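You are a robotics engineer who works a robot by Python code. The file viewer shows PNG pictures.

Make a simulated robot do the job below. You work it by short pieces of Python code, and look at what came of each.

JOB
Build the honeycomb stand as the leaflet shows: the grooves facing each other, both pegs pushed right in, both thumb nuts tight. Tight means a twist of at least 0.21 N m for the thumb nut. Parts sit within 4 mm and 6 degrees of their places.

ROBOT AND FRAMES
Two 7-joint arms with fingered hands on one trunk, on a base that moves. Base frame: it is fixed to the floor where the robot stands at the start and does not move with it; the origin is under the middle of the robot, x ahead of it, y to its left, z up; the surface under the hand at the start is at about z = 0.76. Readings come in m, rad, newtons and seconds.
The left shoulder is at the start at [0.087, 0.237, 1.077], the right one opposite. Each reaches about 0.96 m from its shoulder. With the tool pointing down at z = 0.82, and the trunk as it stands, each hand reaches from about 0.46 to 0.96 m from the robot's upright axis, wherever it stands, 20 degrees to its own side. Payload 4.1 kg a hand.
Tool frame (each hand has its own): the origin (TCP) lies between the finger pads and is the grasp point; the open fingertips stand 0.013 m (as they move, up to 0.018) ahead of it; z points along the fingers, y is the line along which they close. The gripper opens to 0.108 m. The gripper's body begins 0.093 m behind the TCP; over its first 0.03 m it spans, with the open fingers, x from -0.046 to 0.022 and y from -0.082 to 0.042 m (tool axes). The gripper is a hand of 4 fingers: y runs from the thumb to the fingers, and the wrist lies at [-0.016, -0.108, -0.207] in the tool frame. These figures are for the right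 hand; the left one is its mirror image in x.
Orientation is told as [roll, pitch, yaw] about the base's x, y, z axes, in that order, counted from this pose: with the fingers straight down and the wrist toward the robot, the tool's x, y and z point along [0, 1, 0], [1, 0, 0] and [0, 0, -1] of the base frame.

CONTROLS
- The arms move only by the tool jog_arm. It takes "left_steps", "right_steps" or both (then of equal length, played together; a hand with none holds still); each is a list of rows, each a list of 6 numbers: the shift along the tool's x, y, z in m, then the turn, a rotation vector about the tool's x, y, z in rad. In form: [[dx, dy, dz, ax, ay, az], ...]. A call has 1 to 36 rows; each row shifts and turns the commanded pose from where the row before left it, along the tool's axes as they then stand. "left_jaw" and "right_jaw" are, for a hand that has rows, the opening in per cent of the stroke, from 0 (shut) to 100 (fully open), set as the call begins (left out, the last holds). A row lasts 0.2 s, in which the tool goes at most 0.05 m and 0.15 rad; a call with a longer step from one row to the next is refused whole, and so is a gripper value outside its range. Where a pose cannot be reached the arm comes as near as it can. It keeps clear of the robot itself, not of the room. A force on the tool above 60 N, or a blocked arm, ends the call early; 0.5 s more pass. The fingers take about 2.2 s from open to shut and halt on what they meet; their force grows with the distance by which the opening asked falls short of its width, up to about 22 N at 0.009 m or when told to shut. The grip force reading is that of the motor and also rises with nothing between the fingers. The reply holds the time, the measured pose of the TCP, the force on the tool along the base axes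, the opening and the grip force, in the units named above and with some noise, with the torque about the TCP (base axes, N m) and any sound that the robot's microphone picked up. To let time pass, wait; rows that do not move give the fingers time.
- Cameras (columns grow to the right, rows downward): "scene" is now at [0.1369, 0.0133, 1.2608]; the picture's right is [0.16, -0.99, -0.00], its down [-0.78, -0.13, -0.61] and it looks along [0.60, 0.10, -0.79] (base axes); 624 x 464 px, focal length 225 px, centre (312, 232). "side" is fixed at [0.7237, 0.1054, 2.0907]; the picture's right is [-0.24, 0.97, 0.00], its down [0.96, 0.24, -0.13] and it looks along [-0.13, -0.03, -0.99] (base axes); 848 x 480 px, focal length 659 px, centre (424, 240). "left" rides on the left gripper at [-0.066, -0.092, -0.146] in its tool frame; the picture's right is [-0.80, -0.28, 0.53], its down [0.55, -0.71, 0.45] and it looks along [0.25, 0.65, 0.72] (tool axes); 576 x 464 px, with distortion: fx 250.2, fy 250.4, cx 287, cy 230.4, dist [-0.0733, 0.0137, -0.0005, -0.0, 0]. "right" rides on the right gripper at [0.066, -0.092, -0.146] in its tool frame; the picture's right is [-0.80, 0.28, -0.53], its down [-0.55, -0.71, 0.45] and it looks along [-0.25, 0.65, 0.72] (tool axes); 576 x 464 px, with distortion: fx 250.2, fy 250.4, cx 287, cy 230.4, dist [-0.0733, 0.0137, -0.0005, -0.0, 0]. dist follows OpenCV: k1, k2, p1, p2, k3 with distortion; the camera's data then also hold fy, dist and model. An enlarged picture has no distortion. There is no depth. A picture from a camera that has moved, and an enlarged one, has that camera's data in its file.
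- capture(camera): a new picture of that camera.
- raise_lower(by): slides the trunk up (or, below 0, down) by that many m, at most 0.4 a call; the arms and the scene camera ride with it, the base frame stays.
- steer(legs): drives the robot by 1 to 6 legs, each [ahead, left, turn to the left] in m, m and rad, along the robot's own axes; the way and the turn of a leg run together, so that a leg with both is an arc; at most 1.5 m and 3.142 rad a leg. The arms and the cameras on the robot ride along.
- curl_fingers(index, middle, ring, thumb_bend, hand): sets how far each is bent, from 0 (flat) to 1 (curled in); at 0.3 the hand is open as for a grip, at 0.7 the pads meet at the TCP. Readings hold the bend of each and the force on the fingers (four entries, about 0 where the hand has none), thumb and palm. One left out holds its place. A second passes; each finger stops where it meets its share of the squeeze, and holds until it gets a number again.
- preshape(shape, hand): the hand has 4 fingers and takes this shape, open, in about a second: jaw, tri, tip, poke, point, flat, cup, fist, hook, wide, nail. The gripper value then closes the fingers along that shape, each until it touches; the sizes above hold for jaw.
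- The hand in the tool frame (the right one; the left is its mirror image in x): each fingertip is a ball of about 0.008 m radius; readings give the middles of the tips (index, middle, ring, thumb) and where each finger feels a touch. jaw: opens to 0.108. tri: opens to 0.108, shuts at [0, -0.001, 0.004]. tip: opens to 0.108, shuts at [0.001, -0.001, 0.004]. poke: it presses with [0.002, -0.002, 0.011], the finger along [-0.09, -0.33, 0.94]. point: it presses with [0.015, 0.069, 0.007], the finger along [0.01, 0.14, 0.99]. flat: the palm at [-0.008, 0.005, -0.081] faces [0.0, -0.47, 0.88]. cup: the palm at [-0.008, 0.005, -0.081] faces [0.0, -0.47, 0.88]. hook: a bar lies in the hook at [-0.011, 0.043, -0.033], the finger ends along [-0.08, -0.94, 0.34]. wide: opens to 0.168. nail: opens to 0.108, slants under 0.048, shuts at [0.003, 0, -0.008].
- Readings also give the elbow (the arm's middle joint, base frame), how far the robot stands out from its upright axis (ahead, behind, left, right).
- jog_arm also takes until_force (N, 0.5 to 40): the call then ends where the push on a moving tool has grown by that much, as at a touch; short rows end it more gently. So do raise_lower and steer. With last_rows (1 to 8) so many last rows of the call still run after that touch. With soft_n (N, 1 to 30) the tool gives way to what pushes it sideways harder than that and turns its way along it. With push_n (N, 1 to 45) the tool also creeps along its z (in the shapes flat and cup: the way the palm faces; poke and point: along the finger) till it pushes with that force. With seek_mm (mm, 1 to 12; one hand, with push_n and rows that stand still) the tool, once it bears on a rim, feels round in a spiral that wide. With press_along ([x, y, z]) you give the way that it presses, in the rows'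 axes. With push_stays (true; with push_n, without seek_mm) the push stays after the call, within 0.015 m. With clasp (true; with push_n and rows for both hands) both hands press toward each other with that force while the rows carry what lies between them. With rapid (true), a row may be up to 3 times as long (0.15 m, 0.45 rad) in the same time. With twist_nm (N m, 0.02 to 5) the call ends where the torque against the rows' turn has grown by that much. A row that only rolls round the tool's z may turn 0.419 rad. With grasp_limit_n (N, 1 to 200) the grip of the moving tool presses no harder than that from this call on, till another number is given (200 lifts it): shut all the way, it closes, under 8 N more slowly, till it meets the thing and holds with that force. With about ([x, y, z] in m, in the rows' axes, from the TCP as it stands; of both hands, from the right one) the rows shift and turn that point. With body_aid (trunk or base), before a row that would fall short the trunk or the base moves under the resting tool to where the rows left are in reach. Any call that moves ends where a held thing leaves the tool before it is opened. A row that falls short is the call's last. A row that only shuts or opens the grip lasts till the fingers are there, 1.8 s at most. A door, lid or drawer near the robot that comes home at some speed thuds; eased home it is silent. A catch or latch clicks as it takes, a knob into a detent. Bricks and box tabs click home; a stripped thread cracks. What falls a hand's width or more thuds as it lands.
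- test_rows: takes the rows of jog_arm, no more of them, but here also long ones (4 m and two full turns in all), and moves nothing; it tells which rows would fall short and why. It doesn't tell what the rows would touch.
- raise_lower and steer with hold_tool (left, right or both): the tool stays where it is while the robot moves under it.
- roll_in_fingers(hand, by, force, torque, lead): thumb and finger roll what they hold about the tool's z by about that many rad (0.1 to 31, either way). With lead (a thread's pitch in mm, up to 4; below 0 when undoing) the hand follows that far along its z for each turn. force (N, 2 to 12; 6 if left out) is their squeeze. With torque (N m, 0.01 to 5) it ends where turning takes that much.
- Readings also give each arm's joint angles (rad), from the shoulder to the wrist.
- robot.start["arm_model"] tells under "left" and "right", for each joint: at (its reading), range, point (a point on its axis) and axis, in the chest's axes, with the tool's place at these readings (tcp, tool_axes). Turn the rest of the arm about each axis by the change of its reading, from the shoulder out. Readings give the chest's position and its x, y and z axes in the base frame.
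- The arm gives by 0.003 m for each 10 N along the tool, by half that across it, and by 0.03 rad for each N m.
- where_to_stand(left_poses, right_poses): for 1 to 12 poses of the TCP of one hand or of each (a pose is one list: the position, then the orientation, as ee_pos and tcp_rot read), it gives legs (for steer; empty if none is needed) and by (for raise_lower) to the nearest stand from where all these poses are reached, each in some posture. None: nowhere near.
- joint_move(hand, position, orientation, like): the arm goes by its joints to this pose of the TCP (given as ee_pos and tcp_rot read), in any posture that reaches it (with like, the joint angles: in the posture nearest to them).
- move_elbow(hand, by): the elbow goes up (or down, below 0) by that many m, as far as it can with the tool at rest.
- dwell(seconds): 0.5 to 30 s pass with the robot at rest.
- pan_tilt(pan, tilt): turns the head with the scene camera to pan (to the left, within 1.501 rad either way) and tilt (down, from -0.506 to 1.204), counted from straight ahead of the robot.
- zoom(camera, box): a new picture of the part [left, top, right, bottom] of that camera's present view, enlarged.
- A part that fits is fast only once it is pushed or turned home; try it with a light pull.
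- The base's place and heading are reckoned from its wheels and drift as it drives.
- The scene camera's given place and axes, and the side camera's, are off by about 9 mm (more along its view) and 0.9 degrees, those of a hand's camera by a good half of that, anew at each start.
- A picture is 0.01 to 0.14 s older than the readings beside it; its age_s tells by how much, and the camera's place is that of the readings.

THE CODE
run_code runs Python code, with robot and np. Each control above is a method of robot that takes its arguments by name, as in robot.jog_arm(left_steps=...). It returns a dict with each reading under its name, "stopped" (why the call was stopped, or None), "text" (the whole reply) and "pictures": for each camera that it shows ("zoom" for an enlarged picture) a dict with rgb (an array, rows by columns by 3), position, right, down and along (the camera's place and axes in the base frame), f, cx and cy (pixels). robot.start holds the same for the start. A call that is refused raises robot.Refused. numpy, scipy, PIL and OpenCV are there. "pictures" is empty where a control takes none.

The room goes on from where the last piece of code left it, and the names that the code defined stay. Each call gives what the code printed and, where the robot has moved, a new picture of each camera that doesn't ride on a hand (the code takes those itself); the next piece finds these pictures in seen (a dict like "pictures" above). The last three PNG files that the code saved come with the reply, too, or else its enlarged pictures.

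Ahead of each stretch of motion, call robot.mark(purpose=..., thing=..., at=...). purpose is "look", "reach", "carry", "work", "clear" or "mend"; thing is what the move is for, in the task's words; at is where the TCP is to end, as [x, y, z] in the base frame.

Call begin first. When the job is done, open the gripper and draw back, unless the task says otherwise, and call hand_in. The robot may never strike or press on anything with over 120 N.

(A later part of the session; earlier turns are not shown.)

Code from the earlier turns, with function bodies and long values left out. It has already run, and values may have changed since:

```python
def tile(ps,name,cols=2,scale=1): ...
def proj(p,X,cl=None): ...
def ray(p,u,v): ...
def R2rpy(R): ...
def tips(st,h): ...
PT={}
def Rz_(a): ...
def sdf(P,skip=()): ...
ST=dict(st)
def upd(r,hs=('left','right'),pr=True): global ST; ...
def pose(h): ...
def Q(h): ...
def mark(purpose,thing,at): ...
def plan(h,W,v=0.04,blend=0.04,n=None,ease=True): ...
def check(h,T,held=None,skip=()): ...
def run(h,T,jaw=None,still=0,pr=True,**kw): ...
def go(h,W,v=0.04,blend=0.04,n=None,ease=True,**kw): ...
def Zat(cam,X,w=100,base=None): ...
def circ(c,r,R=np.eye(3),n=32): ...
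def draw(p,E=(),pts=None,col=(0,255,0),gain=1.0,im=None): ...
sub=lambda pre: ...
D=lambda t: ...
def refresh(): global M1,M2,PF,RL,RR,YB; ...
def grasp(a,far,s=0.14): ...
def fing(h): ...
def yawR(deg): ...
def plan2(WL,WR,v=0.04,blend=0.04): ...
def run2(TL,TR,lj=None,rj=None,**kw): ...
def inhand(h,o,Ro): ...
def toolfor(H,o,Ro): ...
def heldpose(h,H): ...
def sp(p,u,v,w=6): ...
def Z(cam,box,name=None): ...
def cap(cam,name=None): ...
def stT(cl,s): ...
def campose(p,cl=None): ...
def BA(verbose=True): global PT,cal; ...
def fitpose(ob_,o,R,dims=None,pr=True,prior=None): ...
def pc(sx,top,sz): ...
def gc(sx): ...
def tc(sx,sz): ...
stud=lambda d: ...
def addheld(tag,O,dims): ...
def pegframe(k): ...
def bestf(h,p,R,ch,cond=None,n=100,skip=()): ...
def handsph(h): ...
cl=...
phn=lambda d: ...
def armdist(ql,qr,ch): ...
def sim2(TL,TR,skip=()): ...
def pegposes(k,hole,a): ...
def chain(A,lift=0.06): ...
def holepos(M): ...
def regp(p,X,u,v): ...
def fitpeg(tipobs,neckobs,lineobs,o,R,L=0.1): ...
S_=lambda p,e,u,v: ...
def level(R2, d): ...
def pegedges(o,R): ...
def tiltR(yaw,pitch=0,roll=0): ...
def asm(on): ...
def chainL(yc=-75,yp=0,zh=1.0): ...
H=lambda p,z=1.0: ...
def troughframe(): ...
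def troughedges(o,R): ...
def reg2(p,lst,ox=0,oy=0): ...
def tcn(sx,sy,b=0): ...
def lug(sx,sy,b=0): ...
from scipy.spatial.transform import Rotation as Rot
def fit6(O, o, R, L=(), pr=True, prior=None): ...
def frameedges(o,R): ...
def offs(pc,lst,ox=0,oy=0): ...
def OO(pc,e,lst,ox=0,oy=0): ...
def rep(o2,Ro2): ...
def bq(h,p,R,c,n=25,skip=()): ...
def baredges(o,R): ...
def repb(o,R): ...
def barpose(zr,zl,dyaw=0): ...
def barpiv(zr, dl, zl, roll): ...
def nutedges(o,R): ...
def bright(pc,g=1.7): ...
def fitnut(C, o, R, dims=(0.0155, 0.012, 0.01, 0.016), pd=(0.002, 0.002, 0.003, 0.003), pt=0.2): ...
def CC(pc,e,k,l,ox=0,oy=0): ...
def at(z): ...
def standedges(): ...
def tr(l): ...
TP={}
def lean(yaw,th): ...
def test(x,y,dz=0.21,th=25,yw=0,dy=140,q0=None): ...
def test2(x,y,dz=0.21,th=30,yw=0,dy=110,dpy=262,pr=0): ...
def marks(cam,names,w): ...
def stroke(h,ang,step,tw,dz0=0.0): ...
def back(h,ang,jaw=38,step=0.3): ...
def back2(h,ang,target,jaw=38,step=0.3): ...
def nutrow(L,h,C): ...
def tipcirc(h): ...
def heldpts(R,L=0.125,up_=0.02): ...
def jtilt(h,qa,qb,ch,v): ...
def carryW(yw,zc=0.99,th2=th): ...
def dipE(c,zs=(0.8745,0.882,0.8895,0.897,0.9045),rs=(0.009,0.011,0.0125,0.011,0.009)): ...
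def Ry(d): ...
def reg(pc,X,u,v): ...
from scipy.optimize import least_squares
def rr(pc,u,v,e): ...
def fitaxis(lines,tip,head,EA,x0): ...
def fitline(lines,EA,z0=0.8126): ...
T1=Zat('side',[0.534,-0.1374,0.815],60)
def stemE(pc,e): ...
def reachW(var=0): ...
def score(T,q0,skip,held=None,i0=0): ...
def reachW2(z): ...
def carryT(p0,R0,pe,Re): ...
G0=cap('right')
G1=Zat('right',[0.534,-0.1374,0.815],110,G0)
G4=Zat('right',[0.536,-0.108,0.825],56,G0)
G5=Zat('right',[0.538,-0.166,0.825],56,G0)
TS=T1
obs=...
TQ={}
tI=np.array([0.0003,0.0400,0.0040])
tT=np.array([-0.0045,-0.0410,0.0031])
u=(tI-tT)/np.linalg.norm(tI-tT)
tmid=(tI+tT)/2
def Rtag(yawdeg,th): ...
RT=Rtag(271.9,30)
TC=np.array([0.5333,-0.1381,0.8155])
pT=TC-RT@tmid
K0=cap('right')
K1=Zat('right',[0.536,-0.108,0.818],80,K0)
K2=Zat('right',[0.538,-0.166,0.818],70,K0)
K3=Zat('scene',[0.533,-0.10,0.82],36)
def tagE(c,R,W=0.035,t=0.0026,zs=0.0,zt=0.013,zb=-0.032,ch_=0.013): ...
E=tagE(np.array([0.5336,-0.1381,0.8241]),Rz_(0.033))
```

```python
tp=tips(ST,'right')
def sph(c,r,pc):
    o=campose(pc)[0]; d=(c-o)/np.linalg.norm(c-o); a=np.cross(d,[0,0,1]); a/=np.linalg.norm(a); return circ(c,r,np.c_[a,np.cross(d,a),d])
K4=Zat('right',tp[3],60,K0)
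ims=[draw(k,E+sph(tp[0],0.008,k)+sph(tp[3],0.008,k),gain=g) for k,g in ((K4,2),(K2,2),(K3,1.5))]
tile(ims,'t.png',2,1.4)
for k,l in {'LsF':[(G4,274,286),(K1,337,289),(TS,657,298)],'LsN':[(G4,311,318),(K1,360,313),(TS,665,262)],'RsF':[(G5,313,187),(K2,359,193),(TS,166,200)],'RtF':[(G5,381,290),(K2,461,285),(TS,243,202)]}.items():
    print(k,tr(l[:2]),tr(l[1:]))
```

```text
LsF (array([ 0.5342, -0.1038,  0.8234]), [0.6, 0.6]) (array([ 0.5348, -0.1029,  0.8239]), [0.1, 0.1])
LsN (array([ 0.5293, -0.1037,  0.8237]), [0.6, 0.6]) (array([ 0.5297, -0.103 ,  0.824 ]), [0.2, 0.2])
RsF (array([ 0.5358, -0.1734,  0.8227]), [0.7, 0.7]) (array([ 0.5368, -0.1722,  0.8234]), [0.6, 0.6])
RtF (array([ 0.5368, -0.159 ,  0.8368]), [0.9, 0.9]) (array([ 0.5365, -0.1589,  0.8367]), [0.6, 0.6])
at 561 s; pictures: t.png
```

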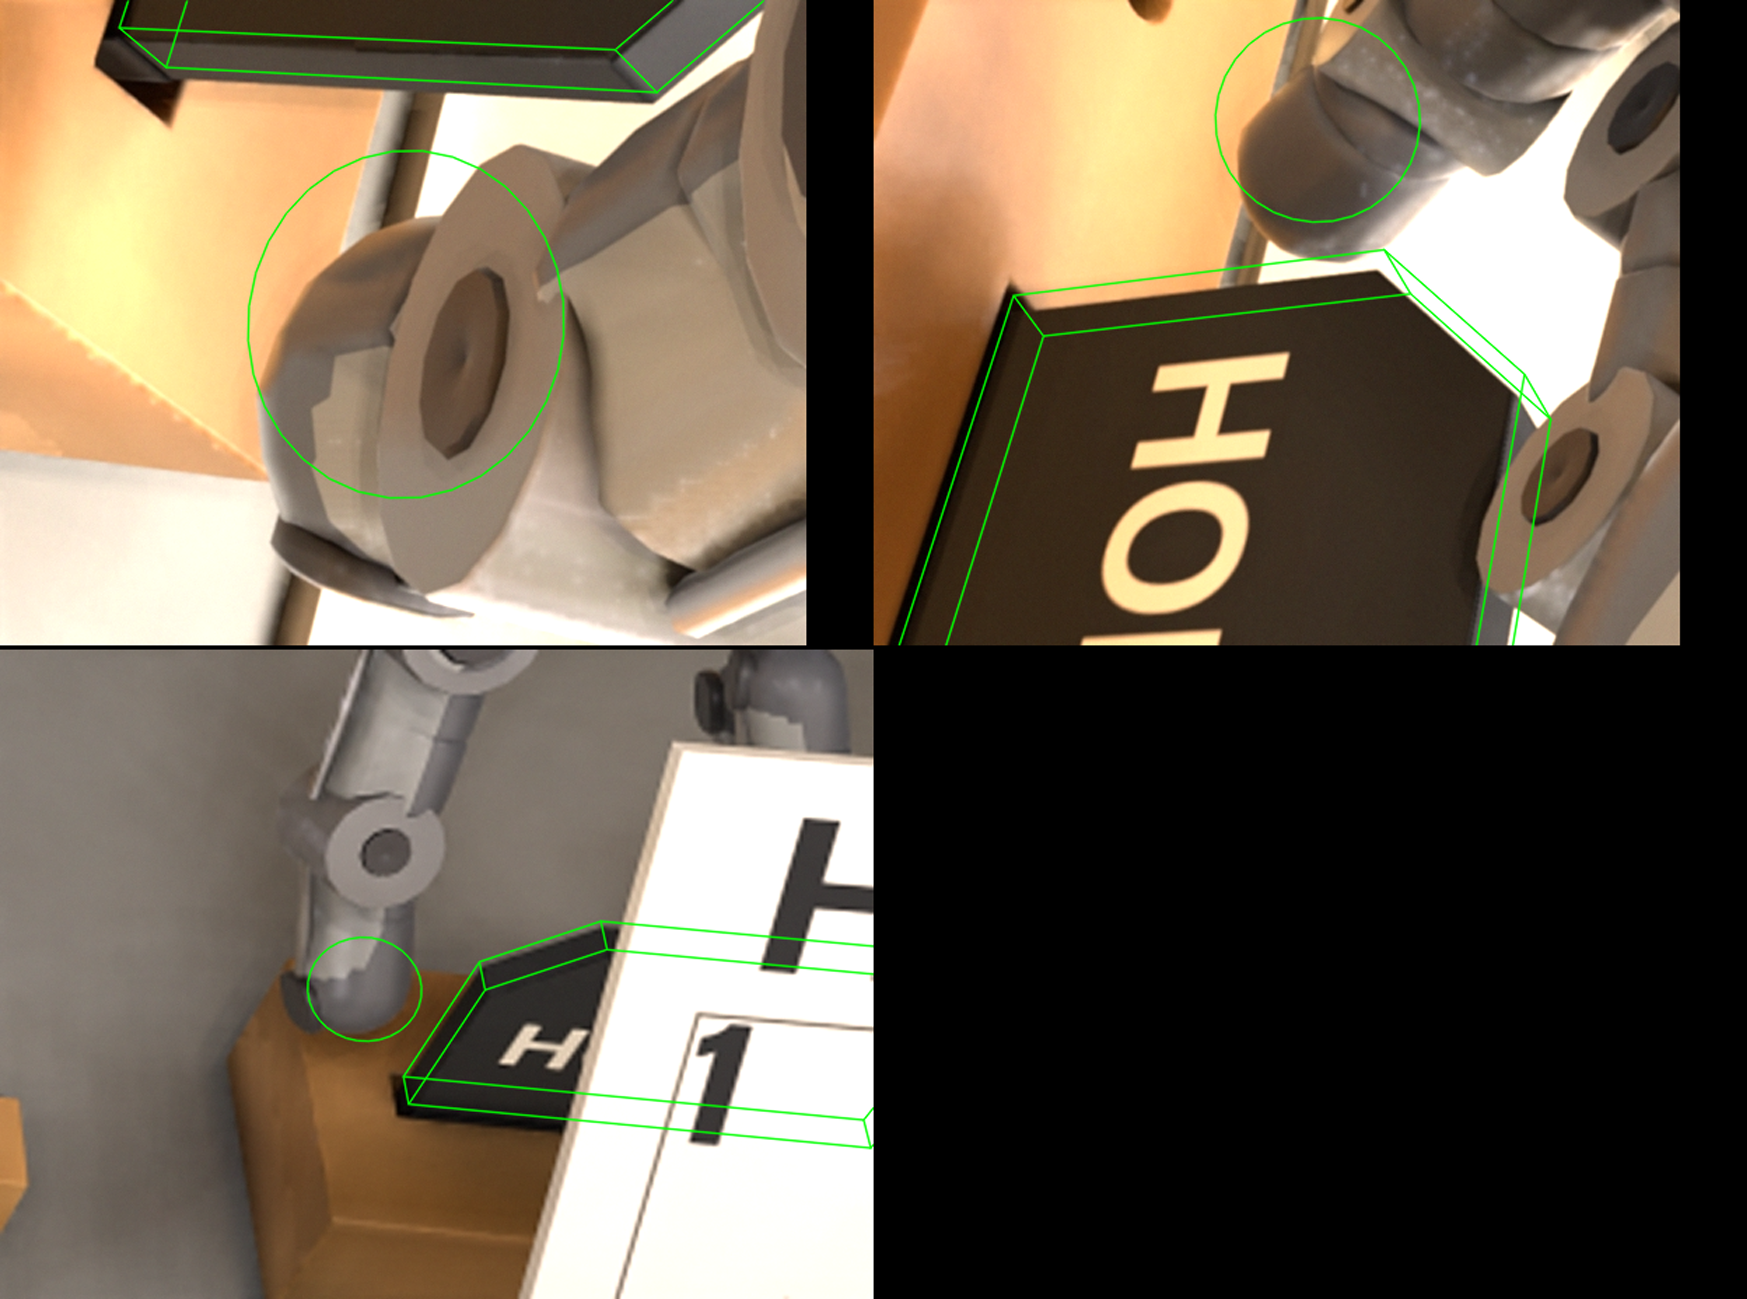

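```python
for uv in ((400/1.4,365/1.4),(400/1.4,350/1.4),(410/1.4,375/1.4)):
    X,e=tr([(K4,*uv),(K3,358/1.4+1.4,(982-650)/1.4-2)]); print(X.round(4),e,((X-tp[3])*1000).round(1))
o,d=ray(K2,(1328-874)/1.4,172/1.4); d=d/np.linalg.norm(d)
for y in (-0.190,-0.1877,-0.185,-0.183): print((o+d*(y-o[1])/d[1]).round(4))
print(cl['right'] if 'cl' in globals() else None)
```

```text
[ 0.5346 -0.0873  0.8164] [0.8, 0.8] [0.7 1.7 1.1]
[ 0.5348 -0.0876  0.8162] [0.5, 0.5] [0.9 1.3 0.9]
[ 0.5342 -0.087   0.8169] [0.8, 0.8] [0.3 1.9 1.6]
[ 0.5295 -0.19    0.8125]
[ 0.5317 -0.1877  0.8139]
[ 0.5343 -0.185   0.8156]
[ 0.5363 -0.183   0.8169]
Traceback (most recent call last):
  File "code249", line 6, in <module>
    print(cl['right'] if 'cl' in globals() else None)
          ~~^^^^^^^^^
TypeError: list indices must be integers or slices, not str
at 561 s; pictures: none, as the robot has not moved
```

```python
p,R=pose('right'); r=go('right',[(p+[-0.0027,-0.0013,0],Rz_(np.radians(0.7))@R)],n=2,still=2)
tp=tips(ST,'right'); print(tp.round(4))
K0=cap('right'); K1=Zat('right',[0.536,-0.108,0.818],80,K0); K2=Zat('right',[0.538,-0.166,0.818],70,K0); K3=Zat('scene',[0.533,-0.10,0.82],36)
E=tagE(np.array([0.5333,-0.1378,0.8238]),Rz_(0.033),W=0.0347)
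tile([draw(k,E+sph(tp[0],0.007,k)+sph(tp[3],0.007,k),gain=g) for k,g in ((K1,2),(K2,2),(K3,1.5))],'t.png',2,1.4)
```

```text
t 561.8 stopped: None
  right [0.5351, -0.1401, 0.8175] [-0.516, -0.037, -1.569] F [-0.2, -1.0, -0.2] T [-0.03, 0.01, 0.0] w 0.0846 0.0 q [ 1.37  0.42 -2.22  0.59 -1.31  1.6  -1.35] elb [0.3711, -0.113, 1.2044]
  | right joints allow a turn about the tool's z of: [0.175, -1.745]
[[ 0.5332 -0.1895  0.8158]
 [ 0.5513 -0.1338  0.8657]
 [ 0.541  -0.1307  0.8825]
 [ 0.5281 -0.0909  0.8155]]
at 562 s; pictures: scene, side, t.png
```

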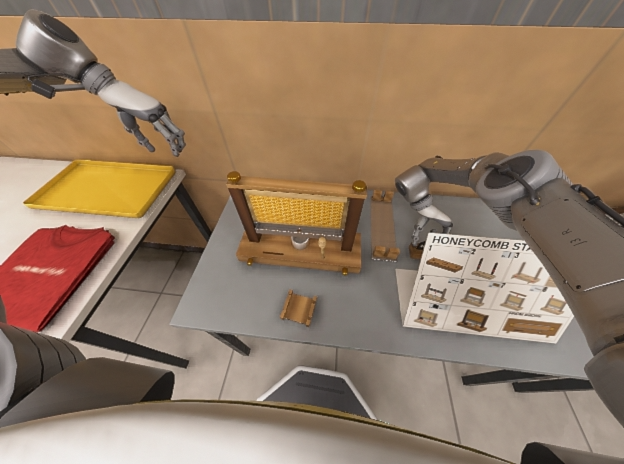

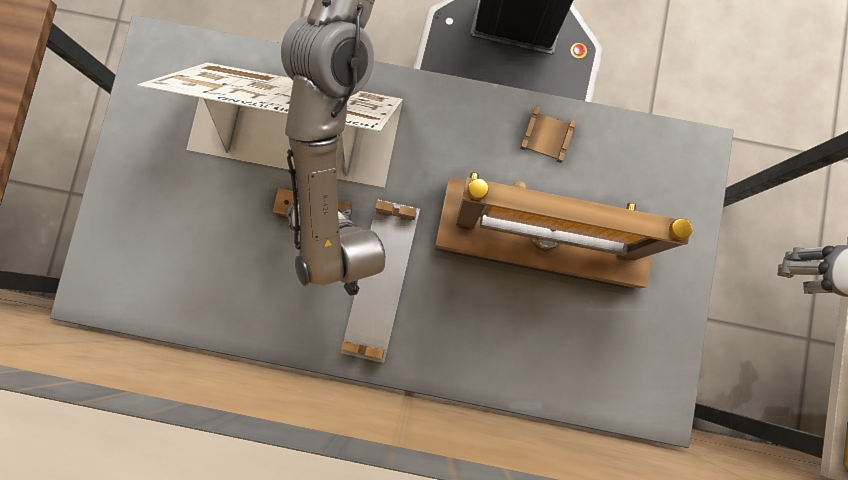

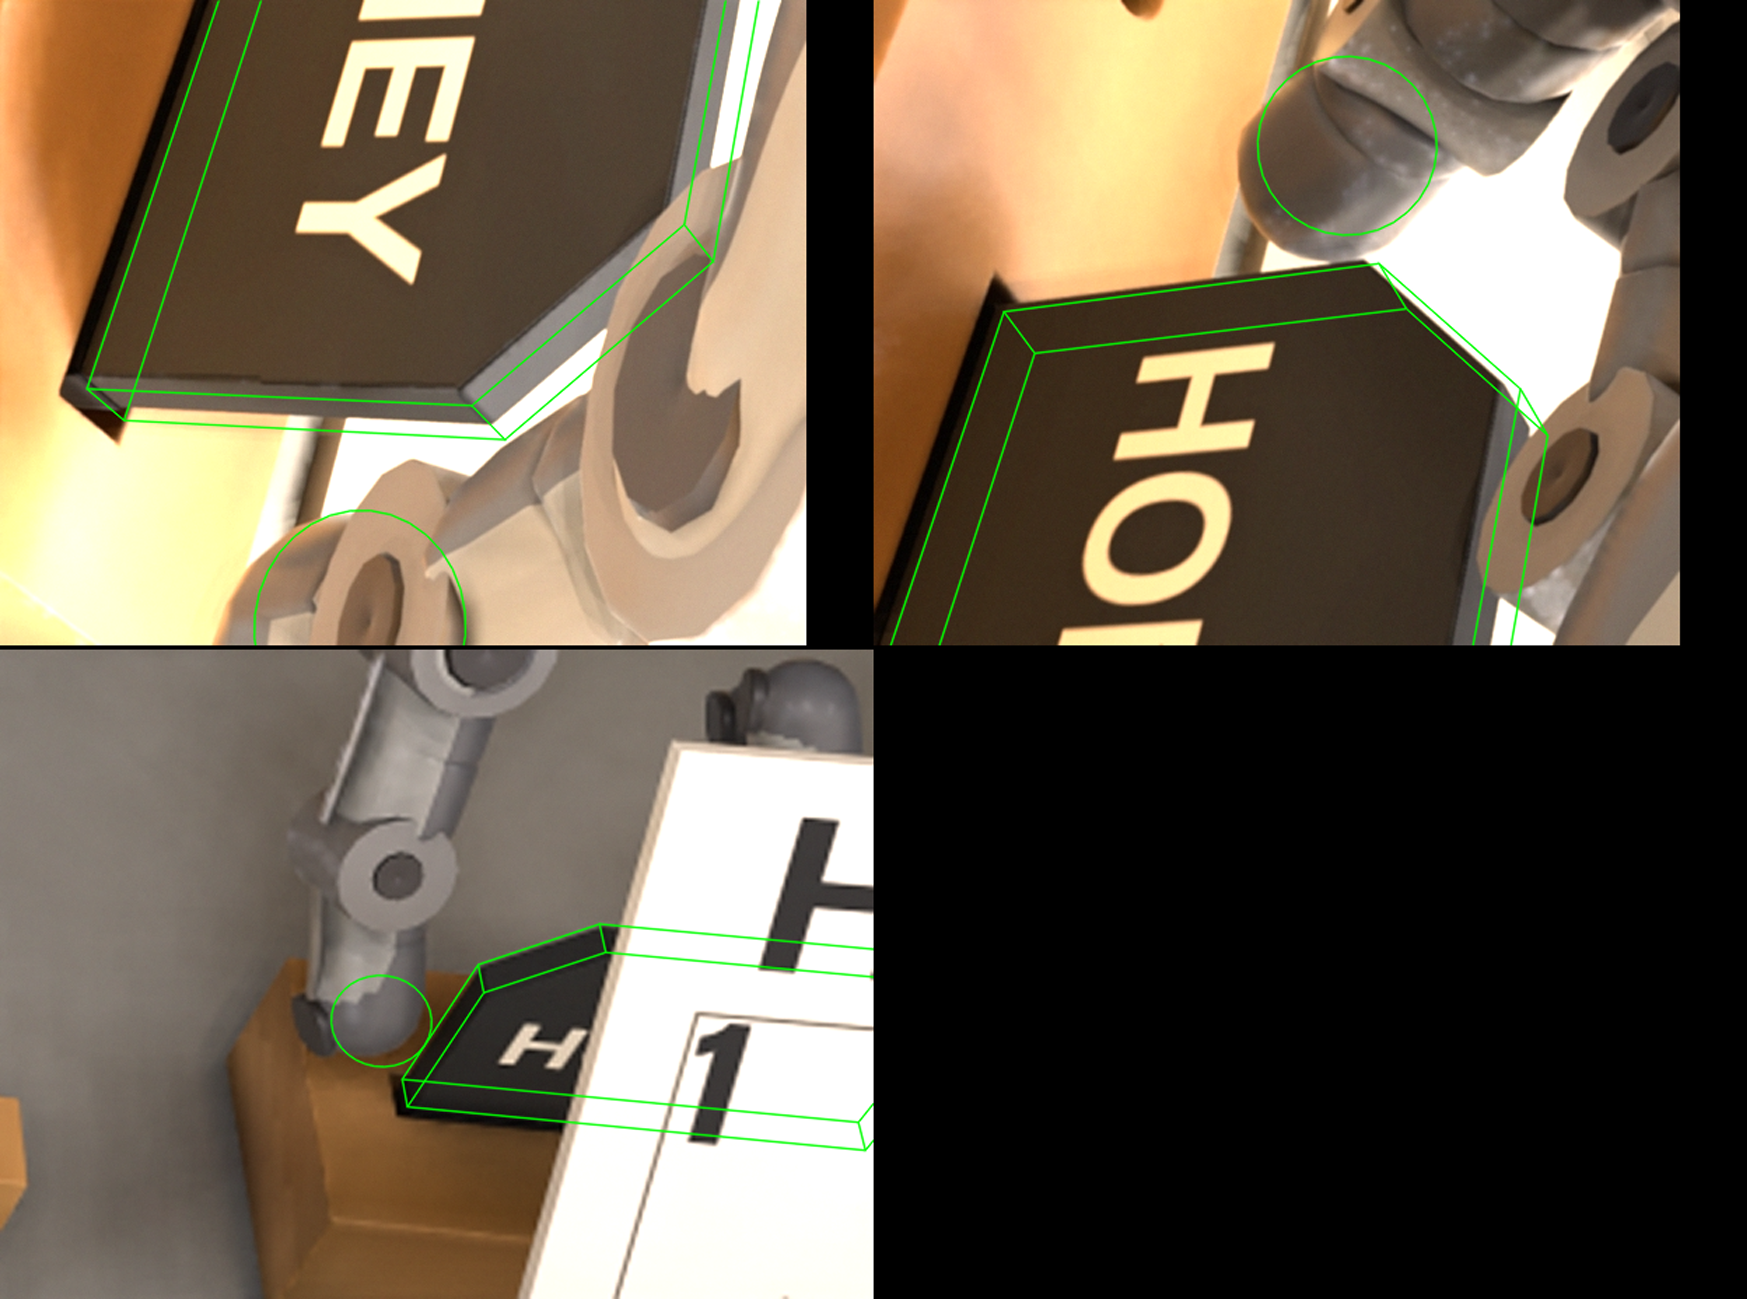

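```python
c0=np.array([0.5333,-0.1378,0.8238]); Rt0=Rz_(0.033); Wt=0.0347
M=lambda s,y,z: c0+Rt0@[s*0.0026,y,z]
ob=[(K1,M(1,Wt,0),457/1.4,388/1.4),(K1,M(-1,Wt,0),492/1.4,423/1.4),(K2,M(1,-Wt,0),(1365-874)/1.4,259/1.4),(K2,M(1,-Wt+0.013,0.0128),(1501-874)/1.4,385/1.4)]
def shifted(pc,t):
    q=dict(pc); q['position']=np.array(pc['position'])+t; return q
def f(t): return np.r_[np.concatenate([(np.array(proj(shifted(k,t),X)).ravel()[:2]-[u_,v_])/3 for k,X,u_,v_ in ob]),t/0.001]
s=least_squares(f,np.zeros(3),x_scale=0.001); t=s.x; print((t*1000).round(1),(s.fun*3).round(1))
K4=Zat('right',tp[3],60,K0)
K3s=shifted(K3,np.zeros(3)); e3=np.array(proj(K3,M(1,Wt,0))).ravel()[:2]-[478/1.4,(965-650)/1.4]; print(e3)
# fingertip rays are fixed in the hand camera: reuse their directions
def tipray(pc,u_,v_): o,d=ray(shifted(pc,t),u_,v_); return o,d/np.linalg.norm(d)
X,e=tr([(shifted(K1,t),335/1.4,640/1.4),(K3,372/1.4+e3[0],(1008-650)/1.4+e3[1])]); print('thumb',(Rt0.T@(X-c0)*1000).round(1),e)
o,d=tipray(K2,(1328-874)/1.4,172/1.4)
for dz in (-0.001,0,0.001,0.002): 
    Y=o+d*(X[2]+dz-o[2])/d[2]; print('index',(Rt0.T@(Y-c0)*1000).round(1),'span',round(np.linalg.norm(Y-X)*1000,1))
print('by readings',(Rt0.T@(tp[0]+t-c0)*1000).round(1),(Rt0.T@(tp[3]+t-c0)*1000).round(1))
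```

```text
[0.3 1.  1.4] [ 0.7  2.4 -0.5  1.7  0.1 -1.3  0.5 -2.6  0.8  3.1  4.3]
[-0.3907 -0.4594]
thumb [-2.1 49.1 -7.4] [0.6, 0.6]
index [ -2.8 -49.3  -8.4] span 98.4
index [ -1.2 -47.8  -7.4] span 96.9
index [  0.3 -46.2  -6.4] span 95.4
index [  1.8 -44.7  -5.4] span 93.9
by readings [ -1.5 -50.6  -6.5] [-3.3 48.1 -6.9]
at 562 s; pictures: 1193_zoom.png
```

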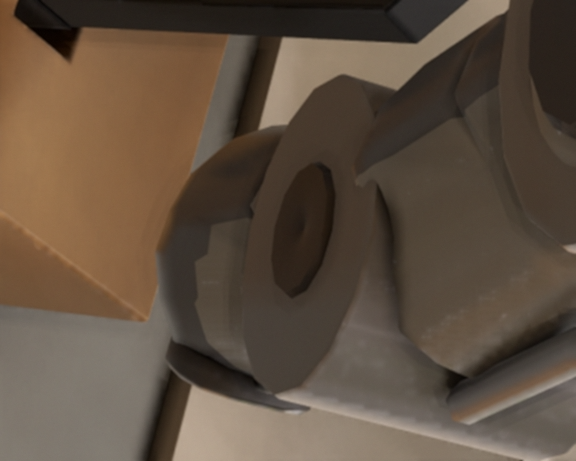

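```python
p,R=pose('right'); d=R.T@np.array([0.0009,0,0])
r=upd(robot.jog_arm(right_steps=[[*map(float,d),0,0,0]]+[[0.]*6]*4,right_jaw=0,grasp_limit_n=7),('right',))
r=run('right',None,still=2)
print(ST['right_fingertips'],ST['right_finger forces'],ST.get('right_touch'))
K0=cap('right'); K1=Zat('right',[0.536,-0.108,0.818],80,K0); K2=Zat('right',[0.538,-0.166,0.818],70,K0); K3=Zat('scene',[0.533,-0.10,0.82],36)
tile([bright(K1,2),bright(K2,2),draw(K3,E,gain=1.5)],'t.png',2,1.2)
```

```text
t 564.1 stopped: None
  right [0.5382, -0.139, 0.8176] [-0.516, -0.037, -1.569] F [0.1, -0.7, -0.6] T [0.04, 0.0, 0.01] w 0.0676 7.2 q [ 1.37  0.42 -2.22  0.58 -1.31  1.6  -1.36] elb [0.3703, -0.114, 1.2054]
  | right joints allow a turn about the tool's z of: [0.175, -1.745]
t 565.0 stopped: None
  right [0.5383, -0.139, 0.8175] [-0.516, -0.037, -1.569] F [-0.1, -0.6, 1.0] T [0.0, 0.03, -0.02] w 0.0673 7.6 q [ 1.37  0.42 -2.22  0.58 -1.31  1.6  -1.36] elb [0.3703, -0.114, 1.2054]
  | right joints allow a turn about the tool's z of: [0.175, -1.745]
[[-0.0002, 0.041, 0.0035], [-0.009, -0.0032, -0.0629], [-0.0271, -0.0049, -0.071], [-0.0043, -0.0404, 0.003]] [6.5, 0.0, 0.1, 0.0, 6.6, 0.0] [[0.001, 0.0356, 0.0041], None, None, [-0.004, -0.0341, 0.0029]]
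at 565 s; pictures: scene, side, t.png
```

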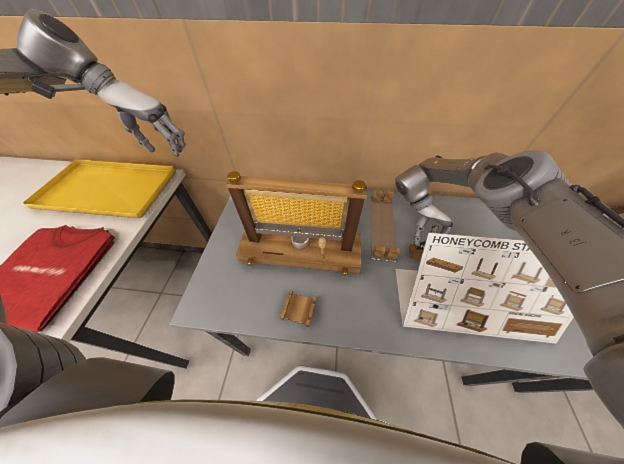

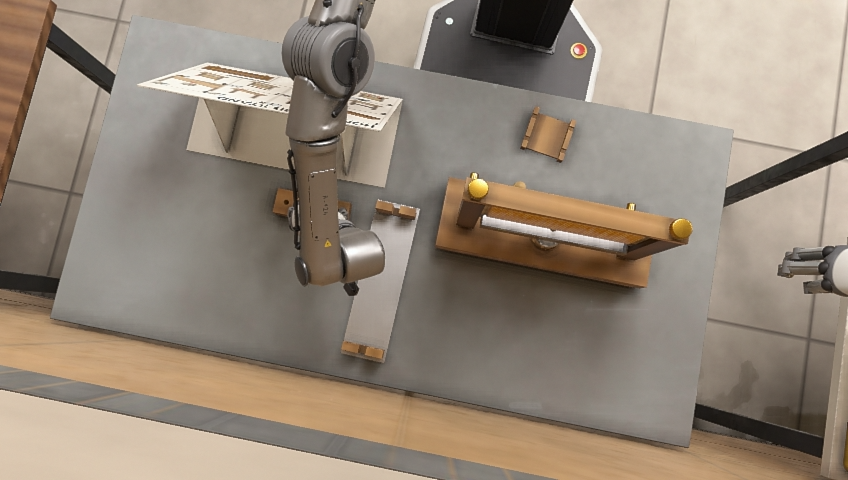

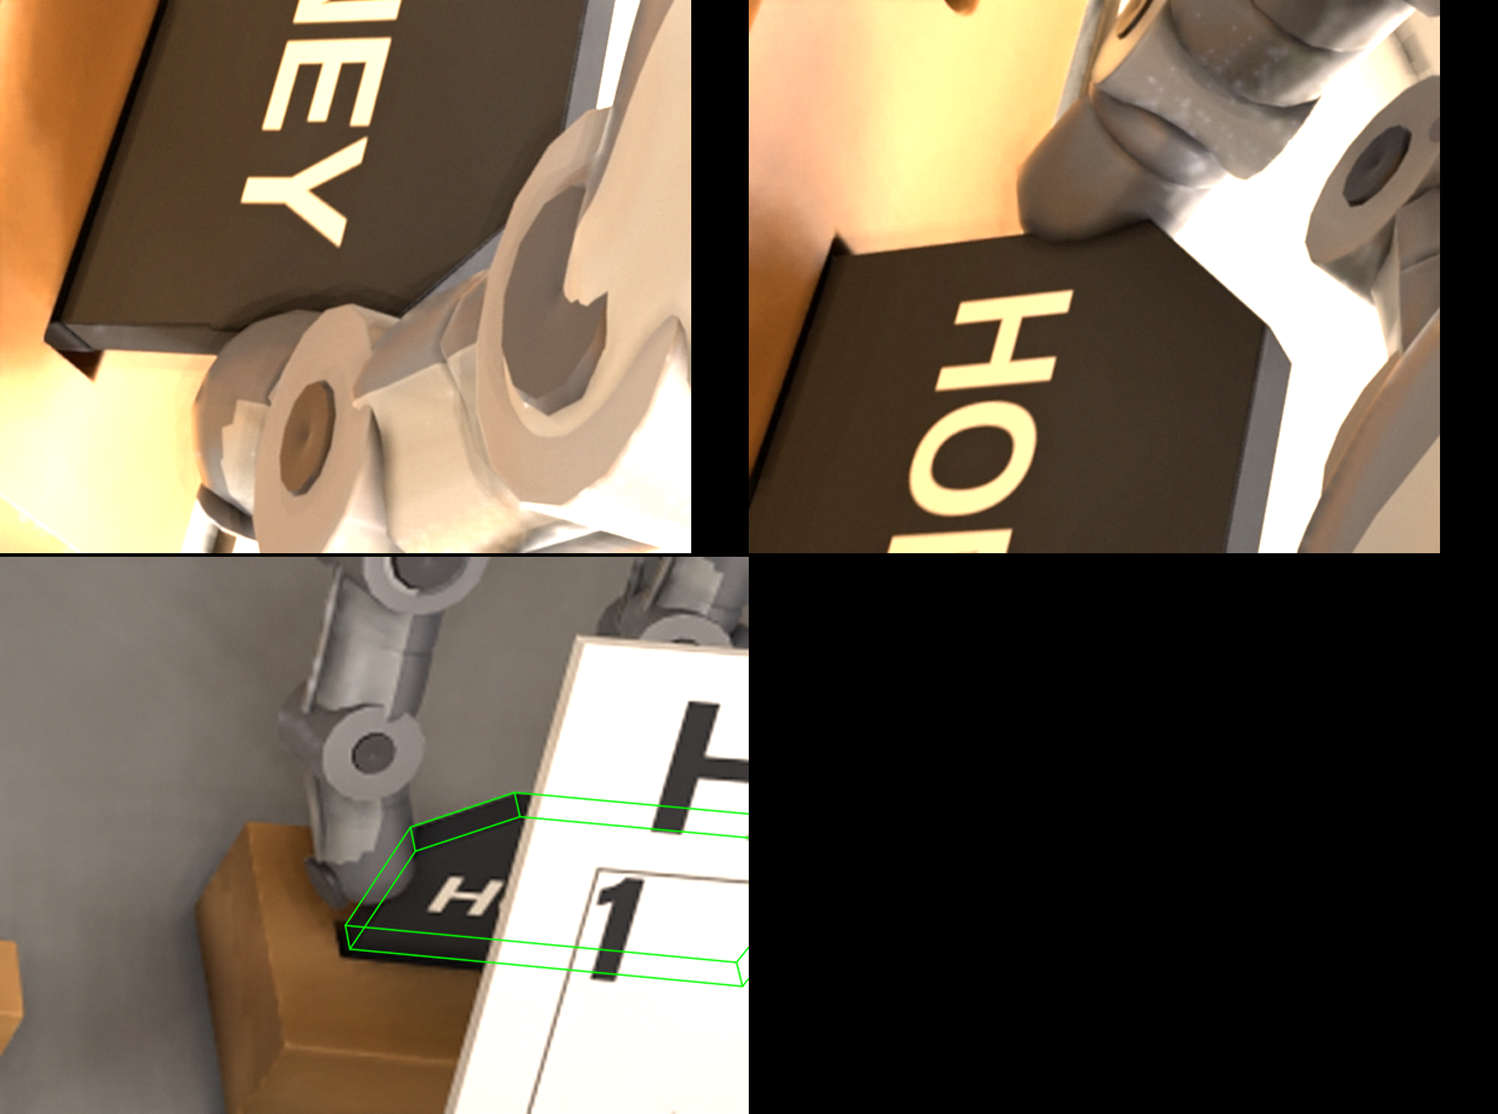

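```python
H_T=inhand('right',c0,Rt0); print(H_T[0]); K1a,K2a=K1,K2
p0,R0=pose('right')
mark('carry','HONEY tag',[0.421,0.387,0.84])
T=[(p0,R0)]+[(p0+[0,0,z],R0) for z in (0.006,0.014,0.024,0.038,0.054,0.066)]
r=run('right',T,still=1)
print(ST['right_fingertips'],ST['right_finger forces'],ST.get('right_touch'))
c,Rh=heldpose('right',H_T)
K0=cap('right'); K5=Zat('right',c+[0,0,-0.018],140,K0); K3=Zat('scene',c+[0,0.02,-0.018],44)
E2=tagE(c,Rh,W=0.0347)
tile([draw(K5,E2,gain=1.8),draw(K3,E2,gain=1.5)],'t.png',2,1.4)
```

```text
[-0.0075 -0.001  -0.003 ]
t 566.9 stopped: None
  right [0.5356, -0.1371, 0.8835] [-0.525, -0.038, -1.571] F [0.5, -0.1, 0.0] T [-0.01, 0.0, 0.02] w 0.0678 6.7 q [ 1.5   0.52 -2.2   0.78 -1.31  1.65 -1.3 ] elb [0.3778, -0.1351, 1.2651]
  | right joints allow a turn about the tool's z of: [0.349, -1.745]
[[-0.0002, 0.041, 0.0035], [-0.009, -0.0032, -0.0629], [-0.0271, -0.0049, -0.071], [-0.0043, -0.0404, 0.003]] [6.5, 0.1, 0.0, 0.0, 6.6, 0.0] [[0.0001, 0.0362, 0.0041], None, None, [-0.004, -0.0342, 0.003]]
at 567 s; pictures: scene, side, t.png
```

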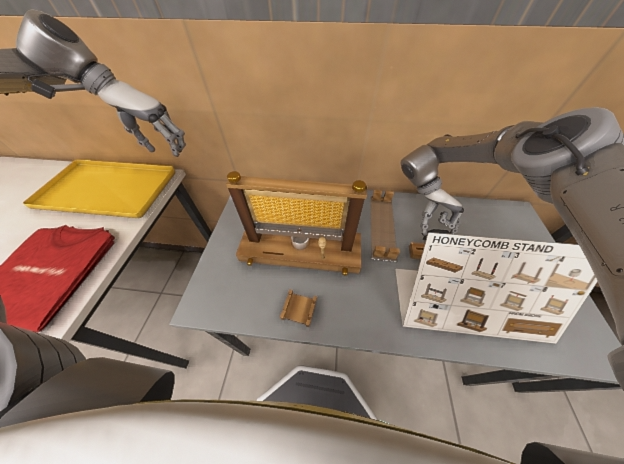

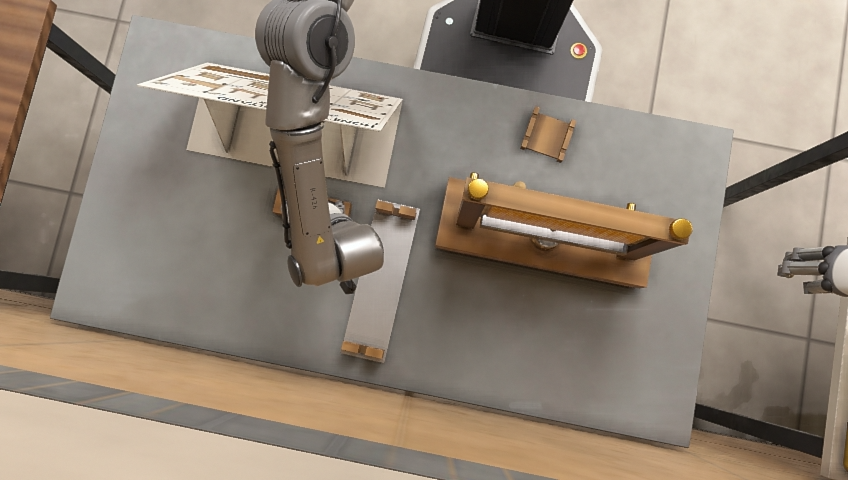

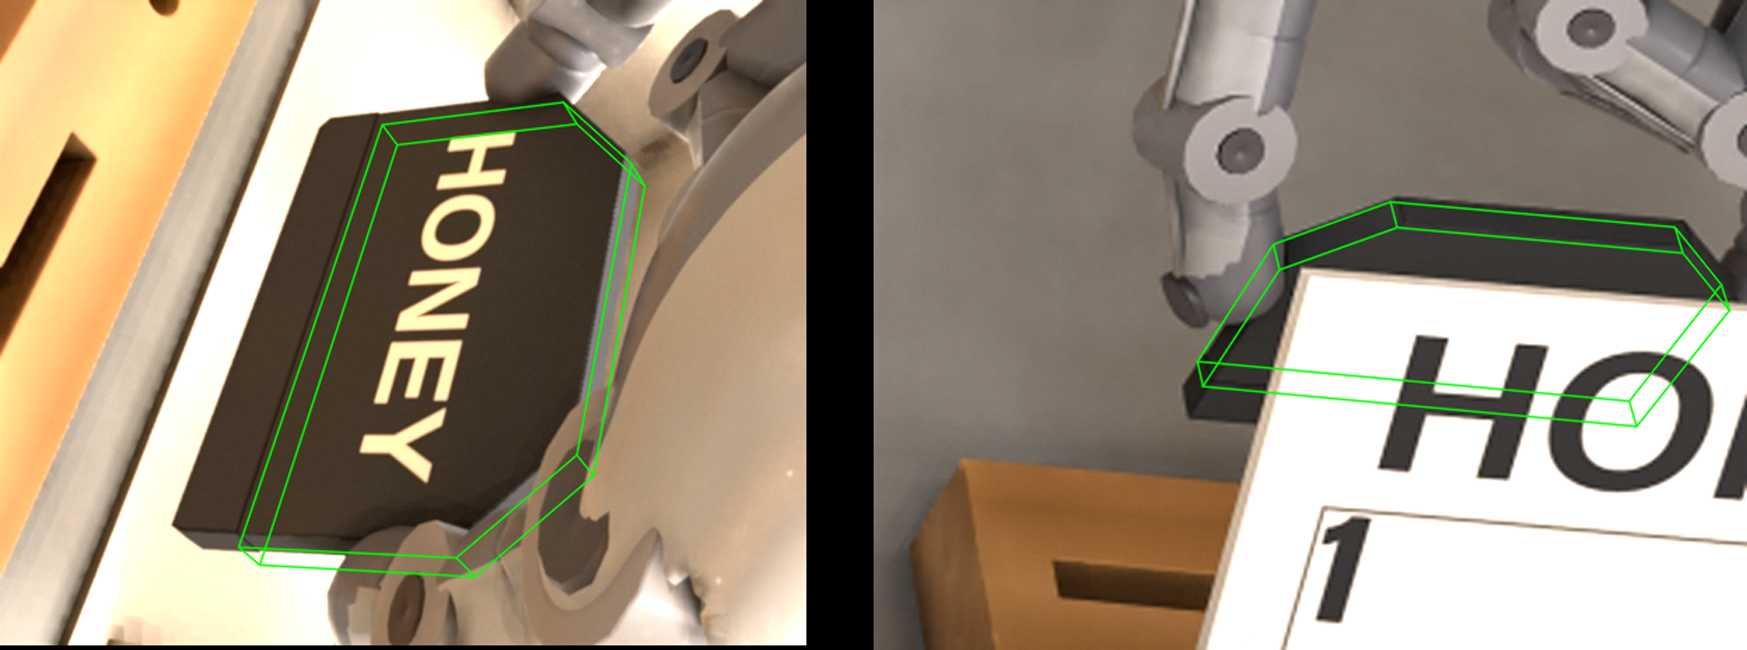

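```python
def nrm(pc,u_,v_): return np.array([(u_-pc['cx'])/pc['f'],(v_-pc['cy'])/pc['f']])
K1=Zat('right',c+[0,0.033,-0.03],50,K0); K2=Zat('right',c+[0,-0.033,-0.02],70,K0)
print(nrm(K2a,(1152-749)/1.2,220/1.2),nrm(K5,562/1.4,96/1.4)); print(nrm(K1a,342/1.2,247/1.2),nrm(K5,430/1.4,484/1.4))
tile([bright(K1,2.6),bright(K2,2.6)],'t.png',2,1.4)
p0,R0=pose('right')
Re=Rz_(np.radians(-180+0.15))@R0
cS=np.mean([PT[k] for k in ('sNR','sNL','sFR','sFL')],0); print(cS)
pe=cS+[0,0,0.043+0.014]-Re@H_T[0]; print(pe)
W=[(p0+[-0.003,0.008,0.045],lean(264,29)),(np.array([0.51,-0.06,1.0]),lean(220,23)),(np.array([0.44,0.04,1.03]),lean(146,26)),(np.array([0.38,0.17,1.02]),lean(103,29)),(np.array([0.38,0.33,0.96]),Re),(pe+[-0.014,0,0.025],Re),(pe,Re)]
Tc=plan('right',W,0.04)
print(len(Tc)); check('right',Tc,skip=('tag',)); print(score(Tc,Q('right'),('tag',),i0=3))
HT=np.array([H_T[0]+H_T[1]@[0,y,z] for y in (-0.035,0,0.035) for z in (0.013,-0.043)])
print(sorted((round(float(v.min()),3),k,i) for i,(p,R) in enumerate(Tc) for k,v in sdf(p+HT@R.T).items() if k not in('base',))[:4])
```

```text
[0.0799 0.0599] [0.0806 0.0633]
[-0.014   0.3389] [-0.0138  0.3407]
[0.4242 0.3868 0.8126]
[0.4193 0.388  0.8633]
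35
sim {'n': 35, 'bad': [], 'clear': (0.028, 'comb', 21, 34), 'margin': 0.16, 'held': (9,)} [ 1.69  0.1  -2.25  1.64 -0.12 -0.59  1.6 ]
test: every row is in reach
(np.float64(0.15931823435741954), np.float64(0.04596168911400883), np.float64(0.15931823435741954), array([ 1.6918,  0.0985, -2.2526,  1.6479, -0.1199, -0.5964,  1.6008]))
[(0.029, 'comb', 34), (0.032, 'leaf', 12), (0.032, 'leaf', 13), (0.035, 'comb', 33)]
at 567 s; pictures: scene, side, t.png
```

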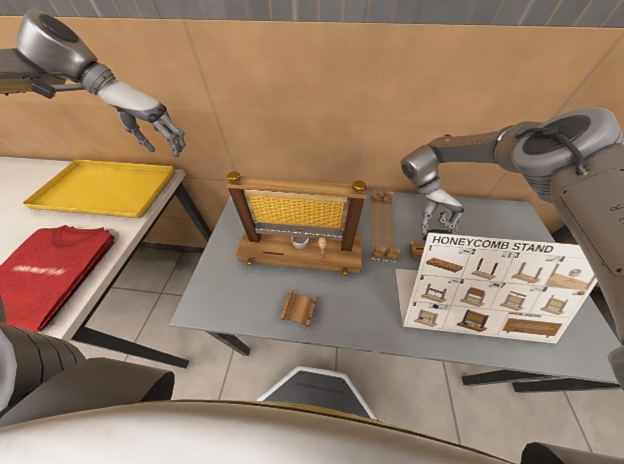

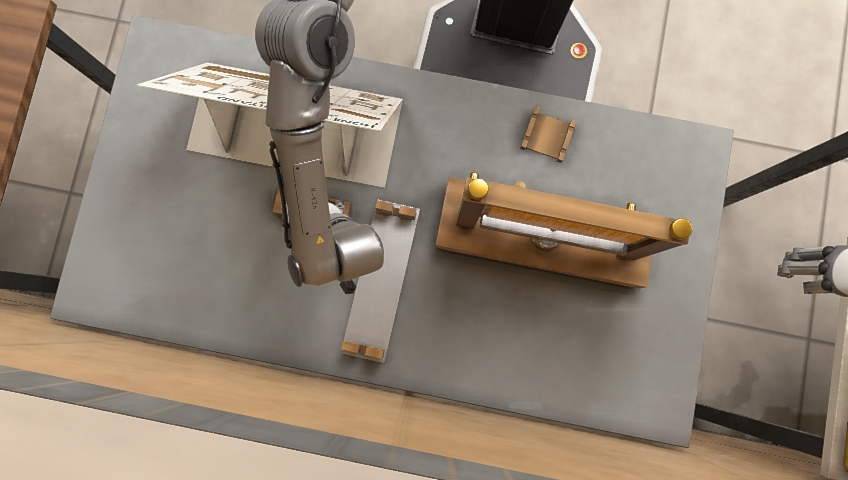

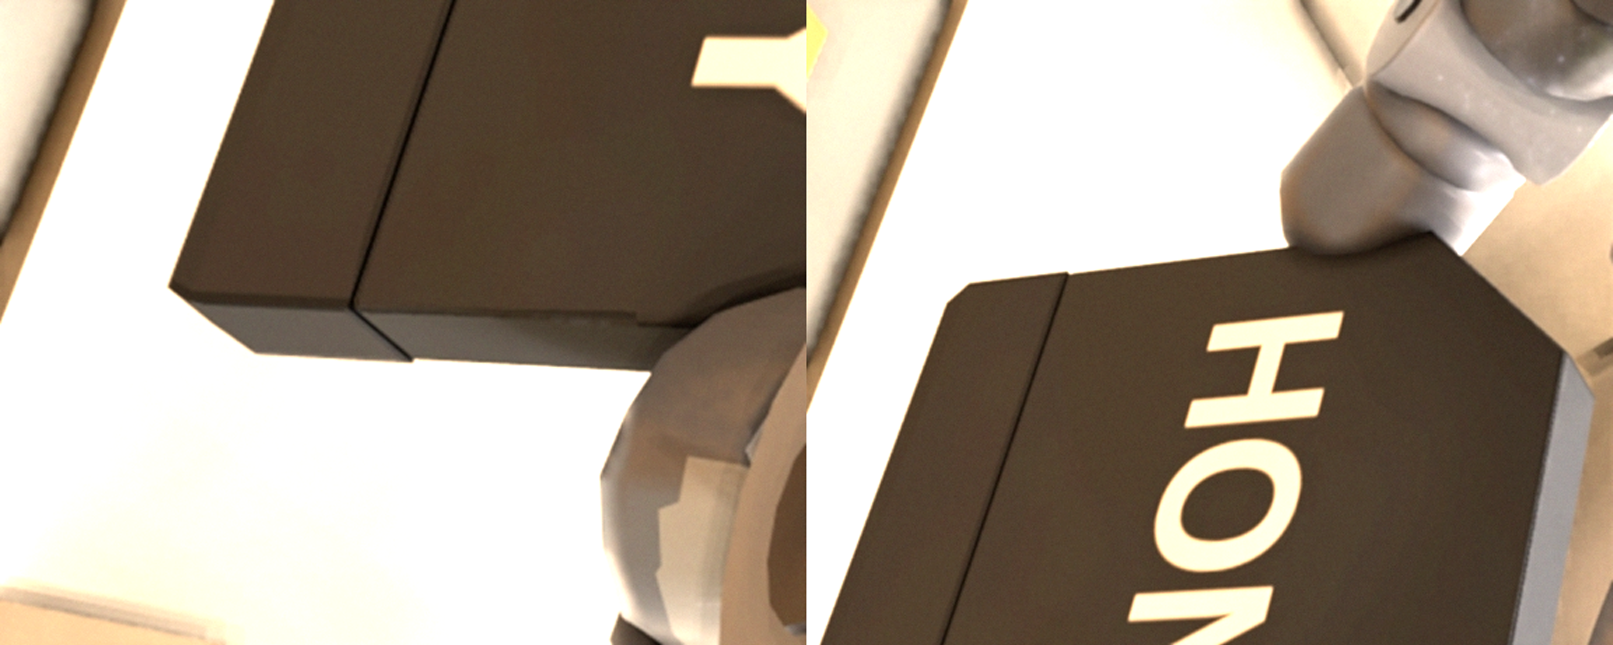

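```python
mark('carry','HONEY tag',pe-[0,0,0.026])
r=run('right',Tc,still=2)
print(ST['right_fingertips'],ST['right_finger forces'],ST.get('right_touch'))
c,Rh=heldpose('right',H_T); print(c,np.degrees(Rot.from_matrix(Rh).as_euler('xyz')))
K0=cap('right'); Xs=cS+[0,0,0.02]
V1=Zat('right',Xs,150,K0); V2=Zat('left',Xs+[0,0,0.01],60); V3=Zat('scene',Xs+[0,0,0.01],44)
slotE=[(PT[a_],PT[b_]) for a_,b_ in (('sNR','sNL'),('sNL','sFL'),('sFL','sFR'),('sFR','sNR'))]
E2=tagE(c,Rh,W=0.0347,zb=-0.044)
tile([draw(V1,E2+slotE,gain=1.6),draw(V2,E2+slotE,gain=1.6),draw(V3,E2+slotE,gain=1.5)],'t.png',2,1.4)
```

```text
t 574.5 stopped: None
  right [0.4188, 0.3874, 0.8628] [-0.53, -0.031, 1.574] F [0.3, 0.0, 0.7] T [0.0, 0.01, 0.02] w 0.0668 6.9 q [ 1.58  0.15 -2.15  1.68 -0.03 -0.65  1.36] elb [0.3753, 0.013, 1.259]
  | right joints allow a turn about the tool's z of: [2.094, -1.222]
[[-0.0002, 0.041, 0.0035], [-0.009, -0.0032, -0.0629], [-0.0271, -0.0049, -0.071], [-0.0043, -0.0404, 0.003]] [6.7, 0.1, 0.1, 0.0, 6.7, 0.1] [[-0.0001, 0.037, 0.0039], None, None, [-0.0041, -0.0343, 0.0024]]
[0.4237 0.3862 0.8692] [   0.3684    0.7906 -178.0533]
at 574 s; pictures: scene, side, t.png
```

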